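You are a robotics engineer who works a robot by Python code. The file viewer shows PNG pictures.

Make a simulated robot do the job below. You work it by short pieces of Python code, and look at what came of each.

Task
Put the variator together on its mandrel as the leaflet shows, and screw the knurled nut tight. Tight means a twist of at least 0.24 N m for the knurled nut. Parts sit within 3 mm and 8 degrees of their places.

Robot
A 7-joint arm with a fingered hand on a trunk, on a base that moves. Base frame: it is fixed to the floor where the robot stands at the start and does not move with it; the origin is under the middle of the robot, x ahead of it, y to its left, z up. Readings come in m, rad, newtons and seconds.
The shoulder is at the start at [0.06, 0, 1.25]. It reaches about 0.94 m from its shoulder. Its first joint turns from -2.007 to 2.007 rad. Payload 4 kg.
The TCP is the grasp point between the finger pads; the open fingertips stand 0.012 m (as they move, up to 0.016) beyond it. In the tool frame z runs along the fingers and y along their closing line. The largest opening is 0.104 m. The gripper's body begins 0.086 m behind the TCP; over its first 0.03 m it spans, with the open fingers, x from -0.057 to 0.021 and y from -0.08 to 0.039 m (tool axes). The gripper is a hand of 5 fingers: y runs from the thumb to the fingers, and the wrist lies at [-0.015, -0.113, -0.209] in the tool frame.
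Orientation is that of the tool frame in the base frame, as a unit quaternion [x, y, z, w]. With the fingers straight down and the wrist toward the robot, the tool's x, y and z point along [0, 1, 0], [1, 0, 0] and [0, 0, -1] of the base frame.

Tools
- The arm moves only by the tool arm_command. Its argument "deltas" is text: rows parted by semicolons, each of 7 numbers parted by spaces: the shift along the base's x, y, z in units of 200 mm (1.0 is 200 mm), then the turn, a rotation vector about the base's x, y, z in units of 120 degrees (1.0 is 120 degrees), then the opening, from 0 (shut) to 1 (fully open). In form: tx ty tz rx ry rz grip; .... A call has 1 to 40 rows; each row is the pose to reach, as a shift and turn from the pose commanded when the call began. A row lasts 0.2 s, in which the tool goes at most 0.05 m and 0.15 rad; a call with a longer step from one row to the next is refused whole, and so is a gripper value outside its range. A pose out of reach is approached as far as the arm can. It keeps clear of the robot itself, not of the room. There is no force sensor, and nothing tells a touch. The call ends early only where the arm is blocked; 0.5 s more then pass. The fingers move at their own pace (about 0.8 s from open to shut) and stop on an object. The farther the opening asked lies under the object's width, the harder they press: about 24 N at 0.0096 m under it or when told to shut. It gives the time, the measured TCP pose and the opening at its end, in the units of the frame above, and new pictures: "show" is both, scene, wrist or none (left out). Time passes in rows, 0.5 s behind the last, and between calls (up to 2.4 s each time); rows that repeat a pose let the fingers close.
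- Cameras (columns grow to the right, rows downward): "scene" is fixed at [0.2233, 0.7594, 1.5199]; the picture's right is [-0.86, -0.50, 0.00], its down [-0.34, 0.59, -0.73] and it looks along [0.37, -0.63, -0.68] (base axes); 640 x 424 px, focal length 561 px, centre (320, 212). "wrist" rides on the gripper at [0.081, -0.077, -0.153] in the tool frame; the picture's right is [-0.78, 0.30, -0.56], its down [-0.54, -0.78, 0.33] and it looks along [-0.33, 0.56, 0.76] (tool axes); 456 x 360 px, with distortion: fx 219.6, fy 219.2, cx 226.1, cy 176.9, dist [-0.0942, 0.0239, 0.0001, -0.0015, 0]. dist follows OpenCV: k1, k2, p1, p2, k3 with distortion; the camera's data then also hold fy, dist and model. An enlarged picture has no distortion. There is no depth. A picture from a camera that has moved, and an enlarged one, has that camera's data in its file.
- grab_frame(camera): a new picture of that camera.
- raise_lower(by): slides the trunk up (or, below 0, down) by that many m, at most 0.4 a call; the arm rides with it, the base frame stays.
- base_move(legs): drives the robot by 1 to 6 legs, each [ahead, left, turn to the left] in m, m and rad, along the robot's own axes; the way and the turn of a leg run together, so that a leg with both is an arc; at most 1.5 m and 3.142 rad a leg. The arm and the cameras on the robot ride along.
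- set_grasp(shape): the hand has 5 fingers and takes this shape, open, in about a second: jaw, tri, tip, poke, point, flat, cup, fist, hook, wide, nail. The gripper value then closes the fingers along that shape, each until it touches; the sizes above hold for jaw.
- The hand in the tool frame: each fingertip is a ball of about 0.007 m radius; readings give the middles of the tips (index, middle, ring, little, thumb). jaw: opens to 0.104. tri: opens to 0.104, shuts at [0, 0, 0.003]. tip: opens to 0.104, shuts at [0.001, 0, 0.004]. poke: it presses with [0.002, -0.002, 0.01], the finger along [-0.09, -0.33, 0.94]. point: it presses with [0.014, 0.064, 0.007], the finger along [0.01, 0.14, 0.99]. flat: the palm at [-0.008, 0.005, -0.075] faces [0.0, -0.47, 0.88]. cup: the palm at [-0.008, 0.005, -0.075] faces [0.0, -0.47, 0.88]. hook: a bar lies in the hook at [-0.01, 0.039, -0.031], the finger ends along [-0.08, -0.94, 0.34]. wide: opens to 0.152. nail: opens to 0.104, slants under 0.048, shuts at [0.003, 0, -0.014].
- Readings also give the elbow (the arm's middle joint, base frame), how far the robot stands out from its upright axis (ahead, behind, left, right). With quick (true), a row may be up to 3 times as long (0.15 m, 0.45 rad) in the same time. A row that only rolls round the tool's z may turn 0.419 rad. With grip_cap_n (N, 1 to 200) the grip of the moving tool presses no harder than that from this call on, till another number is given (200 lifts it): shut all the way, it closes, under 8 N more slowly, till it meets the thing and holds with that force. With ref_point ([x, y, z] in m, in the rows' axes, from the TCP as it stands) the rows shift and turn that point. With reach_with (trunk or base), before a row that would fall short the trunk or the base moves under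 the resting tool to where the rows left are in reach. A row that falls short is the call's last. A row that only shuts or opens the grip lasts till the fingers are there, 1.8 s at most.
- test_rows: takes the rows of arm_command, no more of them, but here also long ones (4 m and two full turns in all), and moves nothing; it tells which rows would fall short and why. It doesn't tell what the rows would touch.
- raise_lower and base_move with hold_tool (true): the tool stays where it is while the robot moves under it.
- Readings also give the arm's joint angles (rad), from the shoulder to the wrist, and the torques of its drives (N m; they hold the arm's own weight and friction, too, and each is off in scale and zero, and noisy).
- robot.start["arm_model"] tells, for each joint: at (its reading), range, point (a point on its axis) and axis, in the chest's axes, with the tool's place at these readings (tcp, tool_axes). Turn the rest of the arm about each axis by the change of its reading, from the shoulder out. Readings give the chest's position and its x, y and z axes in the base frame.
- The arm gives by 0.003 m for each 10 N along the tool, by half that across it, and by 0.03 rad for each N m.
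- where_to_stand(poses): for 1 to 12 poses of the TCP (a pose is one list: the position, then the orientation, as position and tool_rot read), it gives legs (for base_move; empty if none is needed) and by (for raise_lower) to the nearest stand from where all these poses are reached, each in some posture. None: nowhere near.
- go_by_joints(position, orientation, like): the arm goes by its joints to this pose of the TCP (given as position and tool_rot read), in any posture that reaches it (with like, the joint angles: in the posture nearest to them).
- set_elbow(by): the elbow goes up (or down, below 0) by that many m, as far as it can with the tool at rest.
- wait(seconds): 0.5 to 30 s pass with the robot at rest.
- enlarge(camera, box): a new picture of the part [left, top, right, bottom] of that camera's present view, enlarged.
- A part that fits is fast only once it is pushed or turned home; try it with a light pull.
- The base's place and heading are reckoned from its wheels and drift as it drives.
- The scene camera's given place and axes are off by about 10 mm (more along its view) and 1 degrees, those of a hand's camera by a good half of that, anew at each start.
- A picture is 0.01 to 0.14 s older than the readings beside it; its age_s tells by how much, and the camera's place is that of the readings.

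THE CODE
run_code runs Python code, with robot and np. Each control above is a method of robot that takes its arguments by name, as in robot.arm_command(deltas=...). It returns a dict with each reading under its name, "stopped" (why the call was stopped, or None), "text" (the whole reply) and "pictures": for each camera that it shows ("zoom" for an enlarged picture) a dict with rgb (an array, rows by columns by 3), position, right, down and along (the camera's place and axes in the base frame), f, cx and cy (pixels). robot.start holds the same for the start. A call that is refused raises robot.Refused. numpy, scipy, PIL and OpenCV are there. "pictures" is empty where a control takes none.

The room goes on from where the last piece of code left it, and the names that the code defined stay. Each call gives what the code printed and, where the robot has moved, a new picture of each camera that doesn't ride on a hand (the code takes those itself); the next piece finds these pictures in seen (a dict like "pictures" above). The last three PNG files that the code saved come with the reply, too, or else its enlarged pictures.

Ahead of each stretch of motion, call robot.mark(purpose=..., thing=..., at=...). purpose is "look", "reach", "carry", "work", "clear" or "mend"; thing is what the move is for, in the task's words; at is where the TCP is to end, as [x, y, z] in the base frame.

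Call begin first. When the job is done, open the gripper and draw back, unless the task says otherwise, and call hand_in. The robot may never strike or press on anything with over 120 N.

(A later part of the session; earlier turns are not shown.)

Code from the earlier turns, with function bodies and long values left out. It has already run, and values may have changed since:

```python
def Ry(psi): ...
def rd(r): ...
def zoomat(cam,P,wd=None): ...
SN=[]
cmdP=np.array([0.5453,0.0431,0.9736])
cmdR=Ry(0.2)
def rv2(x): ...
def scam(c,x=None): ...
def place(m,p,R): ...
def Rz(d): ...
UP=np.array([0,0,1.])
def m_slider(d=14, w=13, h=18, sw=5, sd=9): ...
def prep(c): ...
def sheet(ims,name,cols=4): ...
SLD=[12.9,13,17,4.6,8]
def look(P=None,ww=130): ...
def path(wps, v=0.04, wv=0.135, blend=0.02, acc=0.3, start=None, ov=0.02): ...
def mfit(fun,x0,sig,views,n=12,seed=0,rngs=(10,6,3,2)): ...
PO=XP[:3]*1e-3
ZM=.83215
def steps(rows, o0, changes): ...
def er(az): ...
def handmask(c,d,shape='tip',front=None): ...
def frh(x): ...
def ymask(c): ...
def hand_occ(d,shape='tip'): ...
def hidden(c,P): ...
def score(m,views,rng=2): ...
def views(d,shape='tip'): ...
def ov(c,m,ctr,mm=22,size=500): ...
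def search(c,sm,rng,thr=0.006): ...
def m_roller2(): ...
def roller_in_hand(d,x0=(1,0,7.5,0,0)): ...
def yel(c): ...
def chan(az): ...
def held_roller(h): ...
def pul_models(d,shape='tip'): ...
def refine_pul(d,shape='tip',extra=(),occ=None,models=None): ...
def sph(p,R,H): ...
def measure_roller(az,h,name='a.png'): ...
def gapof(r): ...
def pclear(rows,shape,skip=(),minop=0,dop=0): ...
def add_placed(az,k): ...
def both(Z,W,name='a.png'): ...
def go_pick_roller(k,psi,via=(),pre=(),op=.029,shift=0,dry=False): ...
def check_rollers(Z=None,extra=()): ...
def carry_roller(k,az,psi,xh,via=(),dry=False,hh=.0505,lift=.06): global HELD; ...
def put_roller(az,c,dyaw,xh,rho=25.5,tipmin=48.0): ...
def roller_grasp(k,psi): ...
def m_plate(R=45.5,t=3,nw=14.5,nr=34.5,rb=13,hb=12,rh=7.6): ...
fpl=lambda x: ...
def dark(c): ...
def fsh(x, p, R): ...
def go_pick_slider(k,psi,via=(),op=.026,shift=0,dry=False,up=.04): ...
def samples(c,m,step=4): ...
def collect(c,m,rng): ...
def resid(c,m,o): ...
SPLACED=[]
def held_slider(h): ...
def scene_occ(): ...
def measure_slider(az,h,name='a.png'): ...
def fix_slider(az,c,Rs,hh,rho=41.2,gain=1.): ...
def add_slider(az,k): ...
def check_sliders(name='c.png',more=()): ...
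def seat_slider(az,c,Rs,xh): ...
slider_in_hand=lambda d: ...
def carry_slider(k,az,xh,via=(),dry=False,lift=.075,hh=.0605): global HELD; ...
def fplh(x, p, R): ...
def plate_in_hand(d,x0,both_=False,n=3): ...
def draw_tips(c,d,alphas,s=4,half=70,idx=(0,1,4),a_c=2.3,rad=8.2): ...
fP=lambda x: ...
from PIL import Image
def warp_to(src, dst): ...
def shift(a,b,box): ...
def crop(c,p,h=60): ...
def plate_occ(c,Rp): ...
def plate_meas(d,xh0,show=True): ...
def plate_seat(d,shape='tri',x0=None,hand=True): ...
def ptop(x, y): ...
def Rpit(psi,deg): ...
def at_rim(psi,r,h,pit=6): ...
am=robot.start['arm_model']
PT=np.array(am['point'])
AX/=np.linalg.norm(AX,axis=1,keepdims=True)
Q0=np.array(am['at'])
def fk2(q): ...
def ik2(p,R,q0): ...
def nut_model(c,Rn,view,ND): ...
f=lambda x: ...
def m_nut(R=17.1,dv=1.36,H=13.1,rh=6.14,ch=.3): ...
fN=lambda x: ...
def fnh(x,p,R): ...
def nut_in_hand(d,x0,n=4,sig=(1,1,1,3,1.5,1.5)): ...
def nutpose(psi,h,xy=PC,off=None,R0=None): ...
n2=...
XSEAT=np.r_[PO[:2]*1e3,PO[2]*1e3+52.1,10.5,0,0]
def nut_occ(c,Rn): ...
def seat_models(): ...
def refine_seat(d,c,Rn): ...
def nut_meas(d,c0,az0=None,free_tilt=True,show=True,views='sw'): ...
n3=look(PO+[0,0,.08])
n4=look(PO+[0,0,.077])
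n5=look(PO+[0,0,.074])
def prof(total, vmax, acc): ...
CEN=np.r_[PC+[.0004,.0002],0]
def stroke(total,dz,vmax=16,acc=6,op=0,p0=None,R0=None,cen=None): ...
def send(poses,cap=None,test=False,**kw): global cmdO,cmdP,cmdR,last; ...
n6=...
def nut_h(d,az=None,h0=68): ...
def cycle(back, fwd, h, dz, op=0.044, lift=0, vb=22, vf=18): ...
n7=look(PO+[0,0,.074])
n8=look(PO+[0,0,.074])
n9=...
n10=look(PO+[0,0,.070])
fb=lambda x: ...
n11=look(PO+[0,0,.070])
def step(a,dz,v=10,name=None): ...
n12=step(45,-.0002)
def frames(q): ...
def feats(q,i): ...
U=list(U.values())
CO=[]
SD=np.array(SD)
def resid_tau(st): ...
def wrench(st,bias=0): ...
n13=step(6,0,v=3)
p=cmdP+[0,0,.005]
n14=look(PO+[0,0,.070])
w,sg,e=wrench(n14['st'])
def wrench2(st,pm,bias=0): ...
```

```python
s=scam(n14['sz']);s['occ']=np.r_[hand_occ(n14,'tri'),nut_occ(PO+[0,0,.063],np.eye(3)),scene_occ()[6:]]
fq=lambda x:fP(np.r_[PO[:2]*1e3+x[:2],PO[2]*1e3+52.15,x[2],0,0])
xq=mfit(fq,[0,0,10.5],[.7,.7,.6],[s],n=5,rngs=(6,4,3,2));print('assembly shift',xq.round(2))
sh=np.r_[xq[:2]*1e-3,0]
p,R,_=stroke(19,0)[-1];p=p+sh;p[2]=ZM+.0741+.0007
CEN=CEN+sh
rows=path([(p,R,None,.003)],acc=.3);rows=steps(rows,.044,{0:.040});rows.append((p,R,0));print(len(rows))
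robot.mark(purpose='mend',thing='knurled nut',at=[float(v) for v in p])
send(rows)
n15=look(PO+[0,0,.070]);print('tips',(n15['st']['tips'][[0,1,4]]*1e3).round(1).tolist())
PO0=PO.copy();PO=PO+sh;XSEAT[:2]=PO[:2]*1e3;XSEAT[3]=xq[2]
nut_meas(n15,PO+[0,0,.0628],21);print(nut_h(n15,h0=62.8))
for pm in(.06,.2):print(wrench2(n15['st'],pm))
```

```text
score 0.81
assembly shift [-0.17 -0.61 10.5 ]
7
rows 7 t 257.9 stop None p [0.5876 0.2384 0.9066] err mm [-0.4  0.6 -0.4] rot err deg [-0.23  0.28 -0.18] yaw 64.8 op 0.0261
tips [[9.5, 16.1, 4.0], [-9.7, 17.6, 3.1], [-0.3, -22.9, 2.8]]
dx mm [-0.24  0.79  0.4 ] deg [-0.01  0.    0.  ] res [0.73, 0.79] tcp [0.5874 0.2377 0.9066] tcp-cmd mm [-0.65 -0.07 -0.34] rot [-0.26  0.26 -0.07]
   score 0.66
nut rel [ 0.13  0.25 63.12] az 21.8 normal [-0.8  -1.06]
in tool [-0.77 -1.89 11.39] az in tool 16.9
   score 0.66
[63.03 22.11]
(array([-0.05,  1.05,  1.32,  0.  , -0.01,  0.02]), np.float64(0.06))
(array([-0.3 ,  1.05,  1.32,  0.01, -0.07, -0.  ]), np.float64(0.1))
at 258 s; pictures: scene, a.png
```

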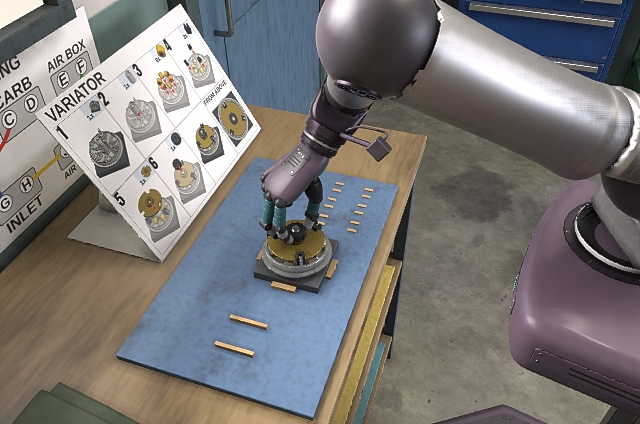

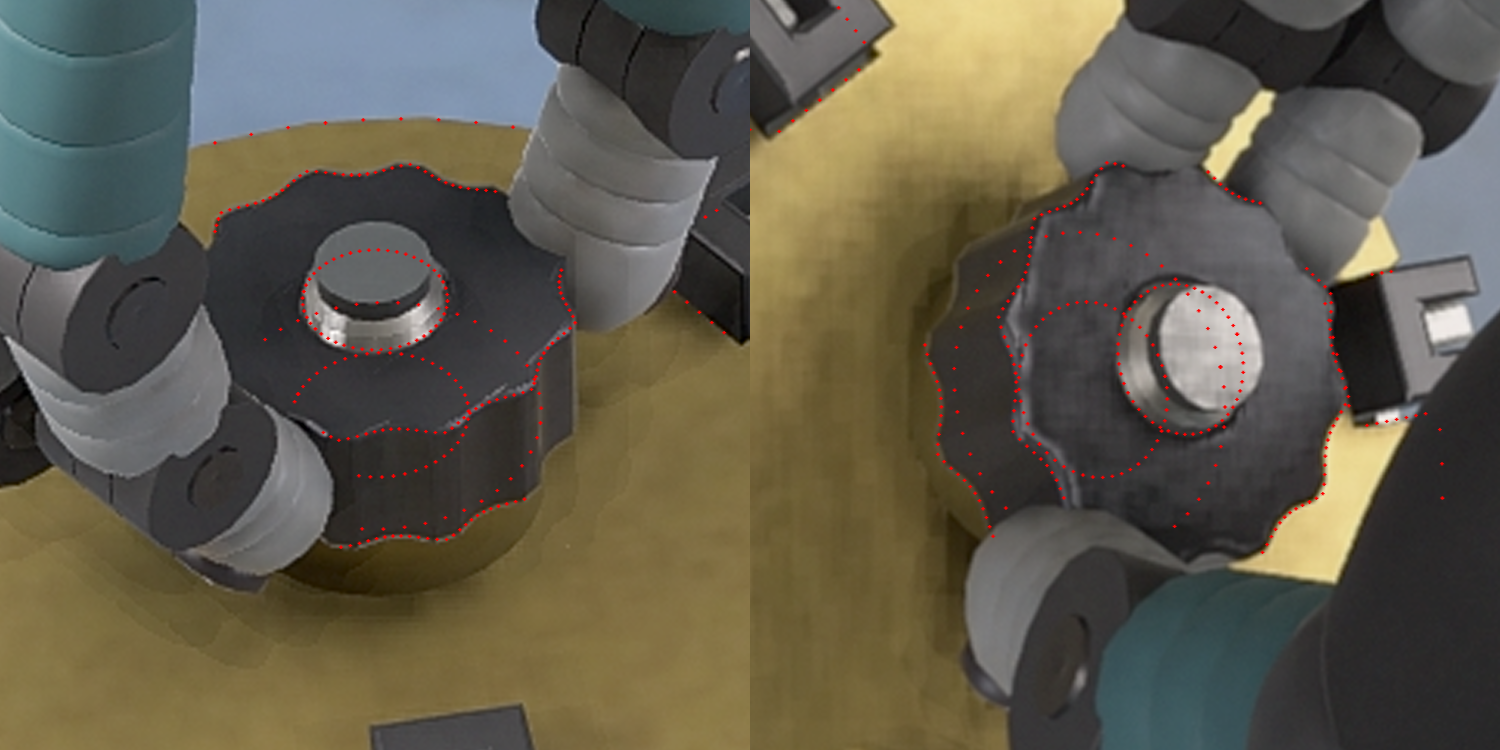

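```python
n16=step(14,0,v=5)
for pm in(.06,.2):print(wrench2(n16['st'],pm),wrench2(n16['st'],pm,resid_tau(n15['st'])))
print(resid_tau(n16['st']).round(2))
```

```text
rows 3 t 259.0 stop None p [0.5856 0.2398 0.9059] err mm [-2.9  2.2 -1. ] rot err deg [-0.06  0.25  0.36] yaw 51.4 op 0.021
tips [[8.8, 15.0, 3.2], [-9.5, 17.2, 3.7], [-5.1, -23.3, 2.1]] tau [  0.63 -21.82  -4.05  -3.07   1.24   0.19   0.17]
dx mm [-0.28 -0.04  0.76] deg [-0.01  0.   -0.  ] res [0.75, 0.48] tcp [0.5864 0.2398 0.906 ] tcp-cmd mm [-2.08  2.2  -0.95] rot [-0.08  0.27  0.42]
   score 0.67
   score 0.66
   score 0.65
nut rel [-0.26  0.39 63.36] az 23.0 normal [-0.33  0.25]
in tool [-2.83 -2.85 10.51] az in tool 1.6
   score 0.68
[63.1 -8.7]
(array([ 3.68, -0.91, -2.4 , -0.04,  0.02, -0.35]), np.float64(0.06)) (array([ 3.68, -1.96, -3.68, -0.04,  0.03, -0.37]), np.float64(0.06))
(array([ 3.76, -0.24, -1.82, -0.29,  0.09, -0.41]), np.float64(0.1)) (array([ 4.07, -1.3 , -3.09, -0.3 ,  0.18, -0.4 ]), np.float64(0.1))
[ 0.37 -0.88 -0.65 -0.89  0.69  1.02  0.15]
at 259 s; pictures: scene, a.png
```

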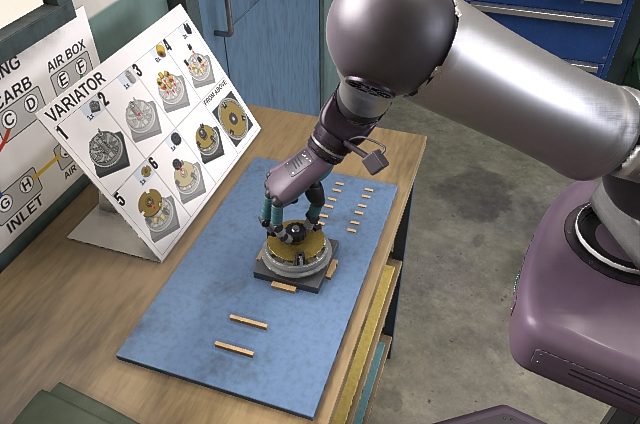

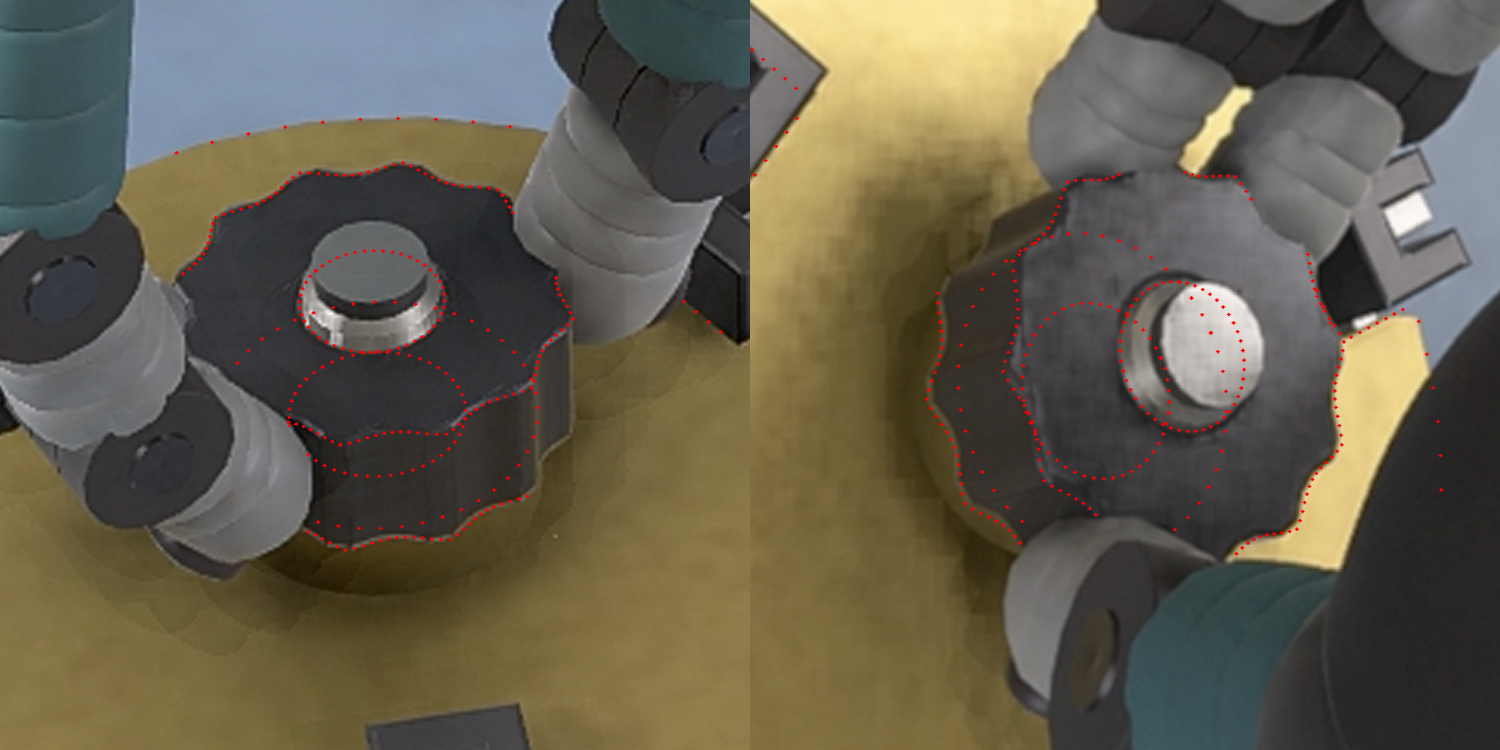

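```python
p0=cmdP.copy();E=np.array([.50,.13,1.03])
robot.mark(purpose='clear',thing='knurled nut',at=[float(v) for v in E])
r1=[(p0,cmdR.copy(),.038)]
r2=path([(p0+[0,0,.055],None,None,.02),(E,Ry(20),None,.04)],blend=.03,acc=.25,start=(p0,cmdR,.038))
r2=steps(r2,.038,{3:.07})
for r in r2[:6]:print(((r[0]-PO)*1e3).round(),r[2])
print(send(r1+r2,test=True))
send(r1+r2)
Z=zoomat('scene',PO+[0,0,.05]);prep(Z);s=scam(Z)
Image.fromarray((255*(Z['rgb']/255.)**.8).astype(np.uint8)).resize((1280,848),Image.BICUBIC).save('a.png')
s['occ']=np.r_[nut_occ(PO+[0,0,.063],np.eye(3)),scene_occ()[6:]]
f=lambda x:fP(np.r_[PO[:2]*1e3,PO[2]*1e3+x[0],x[1:]])
print('plate h, az, tilts',mfit(f,[52,10.5,0,0],[1,.6,1,1],[s],n=5,rngs=(8,5,3,2)).round(2))
sd=dark(scam(Z));f=lambda x:fN(np.r_[PO[:2]*1e3,PO[2]*1e3+x[0],x[1:]])
print('nut h, az, tilts',mfit(f,[63,21,0,0],[1,2,1,1],[sd],n=5,rngs=(8,5,3,2)).round(2))
W=zoomat('wrist',PO+[0,0,.05],120);Image.fromarray(W['rgb']).resize((1140,900),Image.BICUBIC).save('b.png')
Lf=robot.enlarge(camera='scene',box=[95,60,275,250])['pictures']['zoom'];Image.fromarray(Lf['rgb']).resize((Lf['rgb'].shape[1]*2,Lf['rgb'].shape[0]*2),Image.BICUBIC).save('c.png')
```

```text
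[ 1.  2. 80.] 0.038
[ 1.  2. 95.] 0.038
[  0.   1. 115.] 0.038
[ -9. -10. 136.] 0.07
[-27. -32. 151.] 0.07
[-47. -57. 167.] 0.07
every row is in reach
fingertips at the last pose, as now bent (base frame): [[0.51, 0.144, 1.026], [0.518, 0.127, 1.025], [0.503, 0.105, 1.094], [0.506, 0.093, 1.099], [0.479, 0.117, 1.027]]
rows 11 t 262.3 stop None p [0.4998 0.1311 1.0286] err mm [-0.2  1.1 -1.4] rot err deg [-0.07 -0.09  0.2 ] yaw 20.2 op 0.0669
   score 0.81
plate h, az, tilts [52.2  10.44 -0.08  0.  ]
   score 0.73
nut h, az, tilts [63.27 21.34 -0.15 -0.06]
at 262 s; pictures: scene, a.png, b.png, c.png
```

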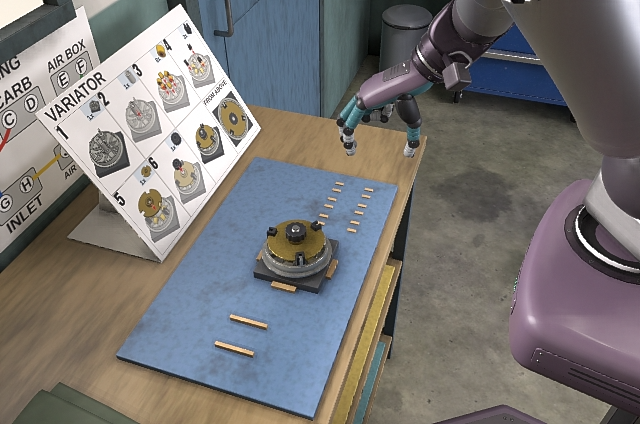

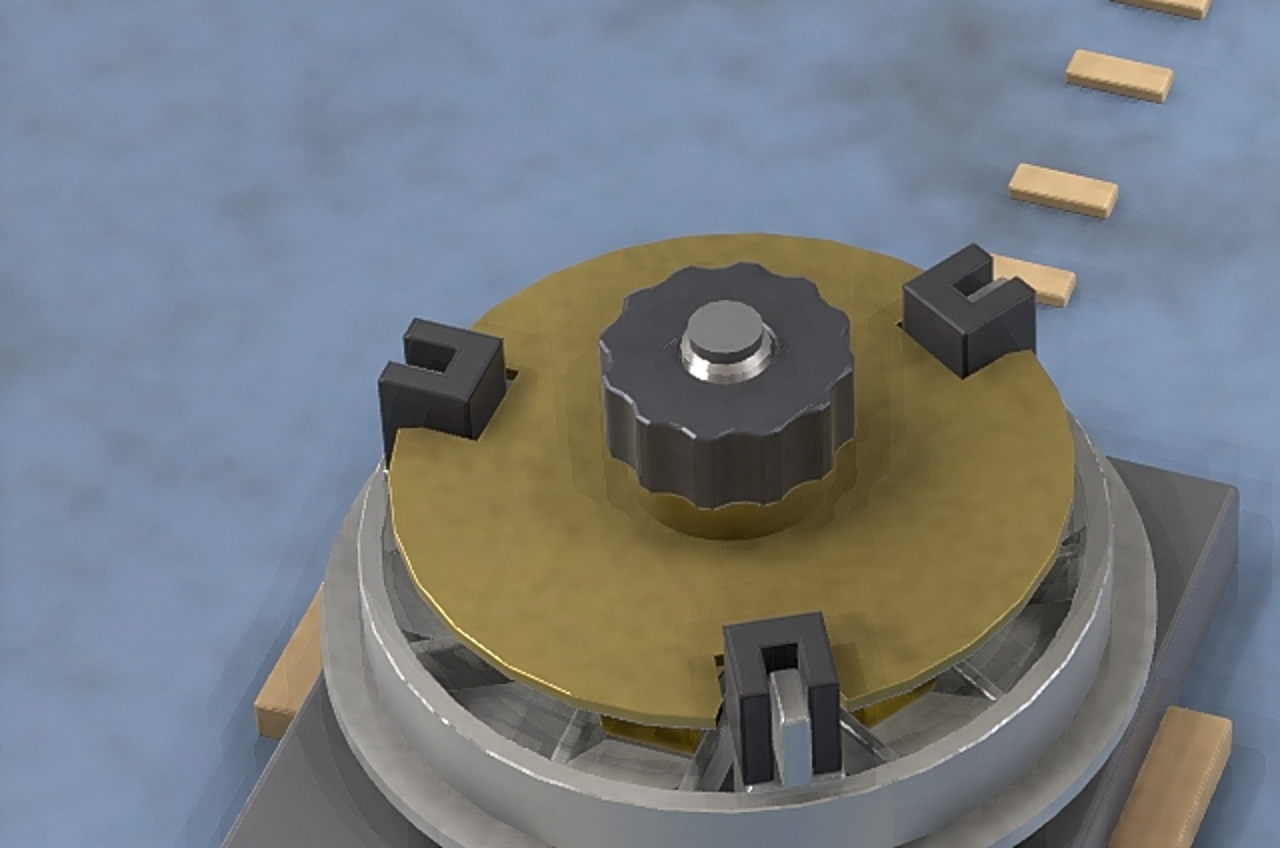

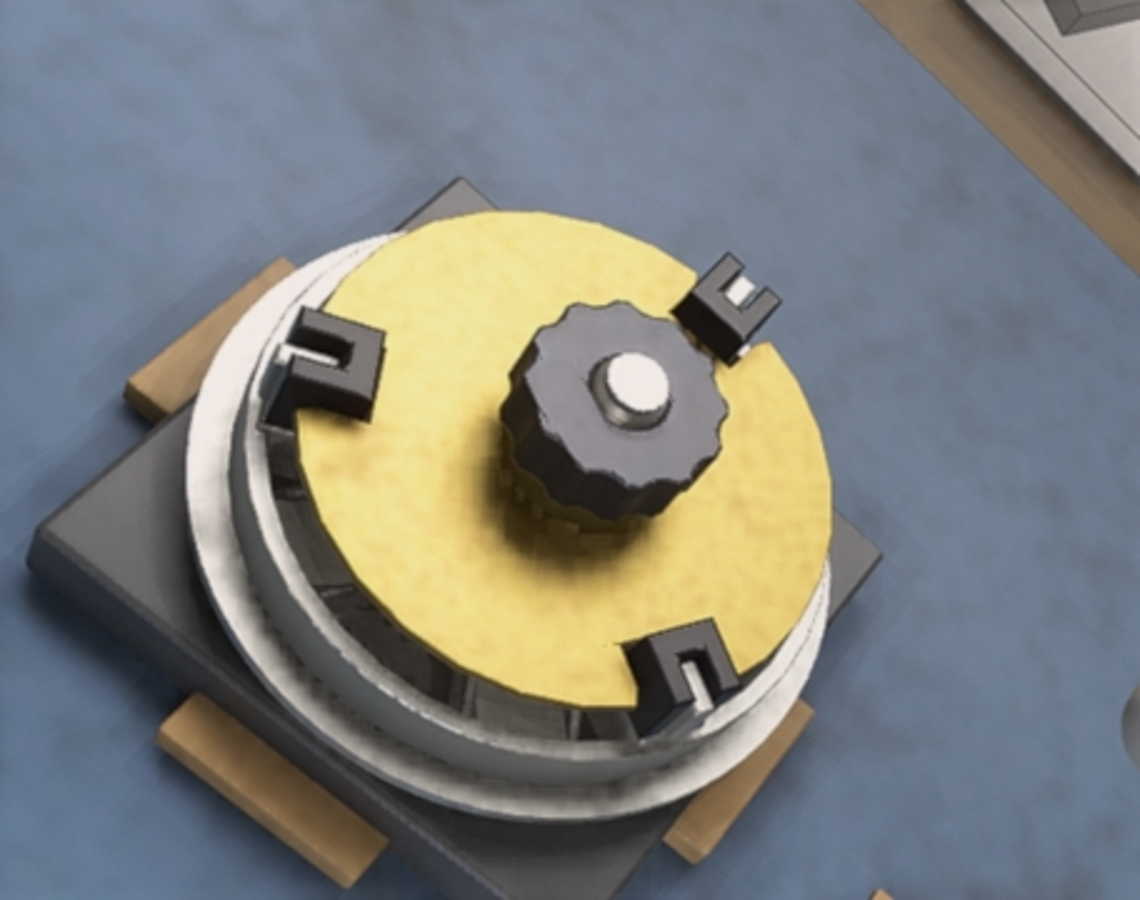

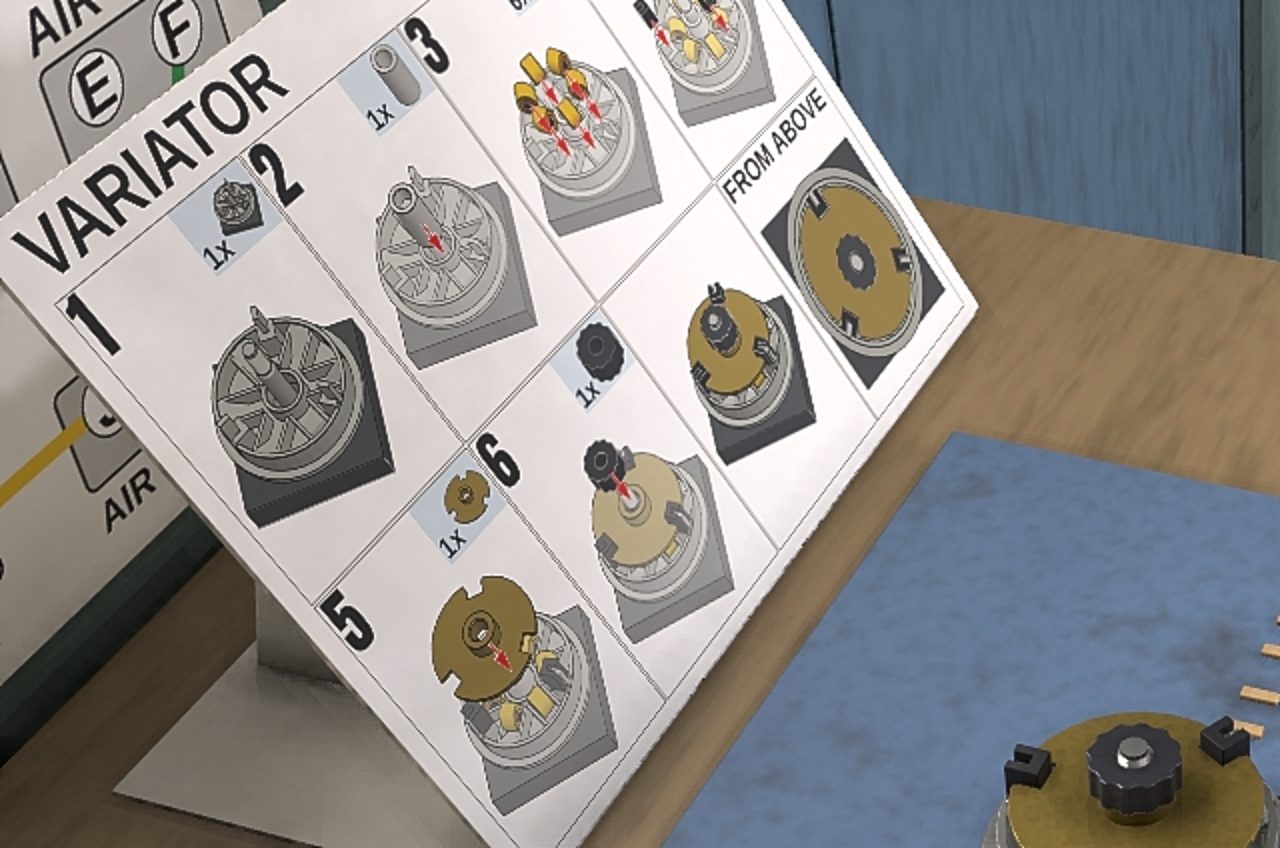

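```python
cz=dark(scam(Z))
for a in SPLACED:
    def f(x,a=a):
        m=place(m_slider(*SLD),PO+(er(a)*x[0]+er(a+90)*x[1]+UP*x[2])*1e-3,Rz(a+x[3]));return dict(hull=None,curves=m['curves'][:8])
    print('fin %.0f'%a,mfit(f,[41.7,0,43.7,0],[.8,.5,.15,2],[cz],n=5,rngs=(5,3,2)).round(2))
a=robot.start['pictures']['scene']['rgb'];b=robot.grab_frame(camera='scene')['pictures']['scene']['rgb']
sheet([a,b],'a.png',2)
```

```text
score 0.79
fin 131 [41.12 -0.42 43.73  0.72]
   score 0.84
fin 11 [42.08 -1.02 43.77 -0.03]
   score 0.82
fin 251 [42.   -0.31 43.78  0.29]
at 262 s; pictures: a.png
```

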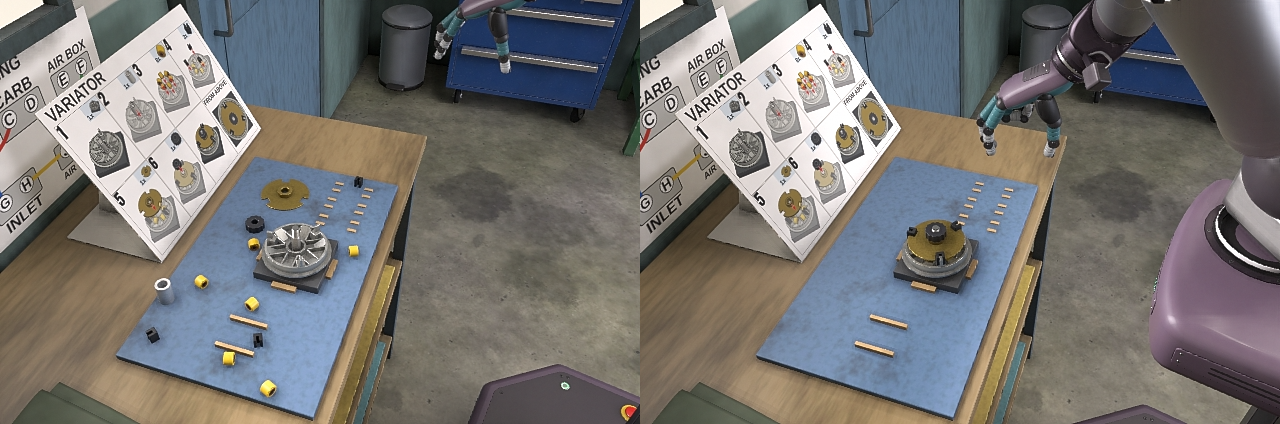

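Request:
hand_in()

```text
Handed in.
```

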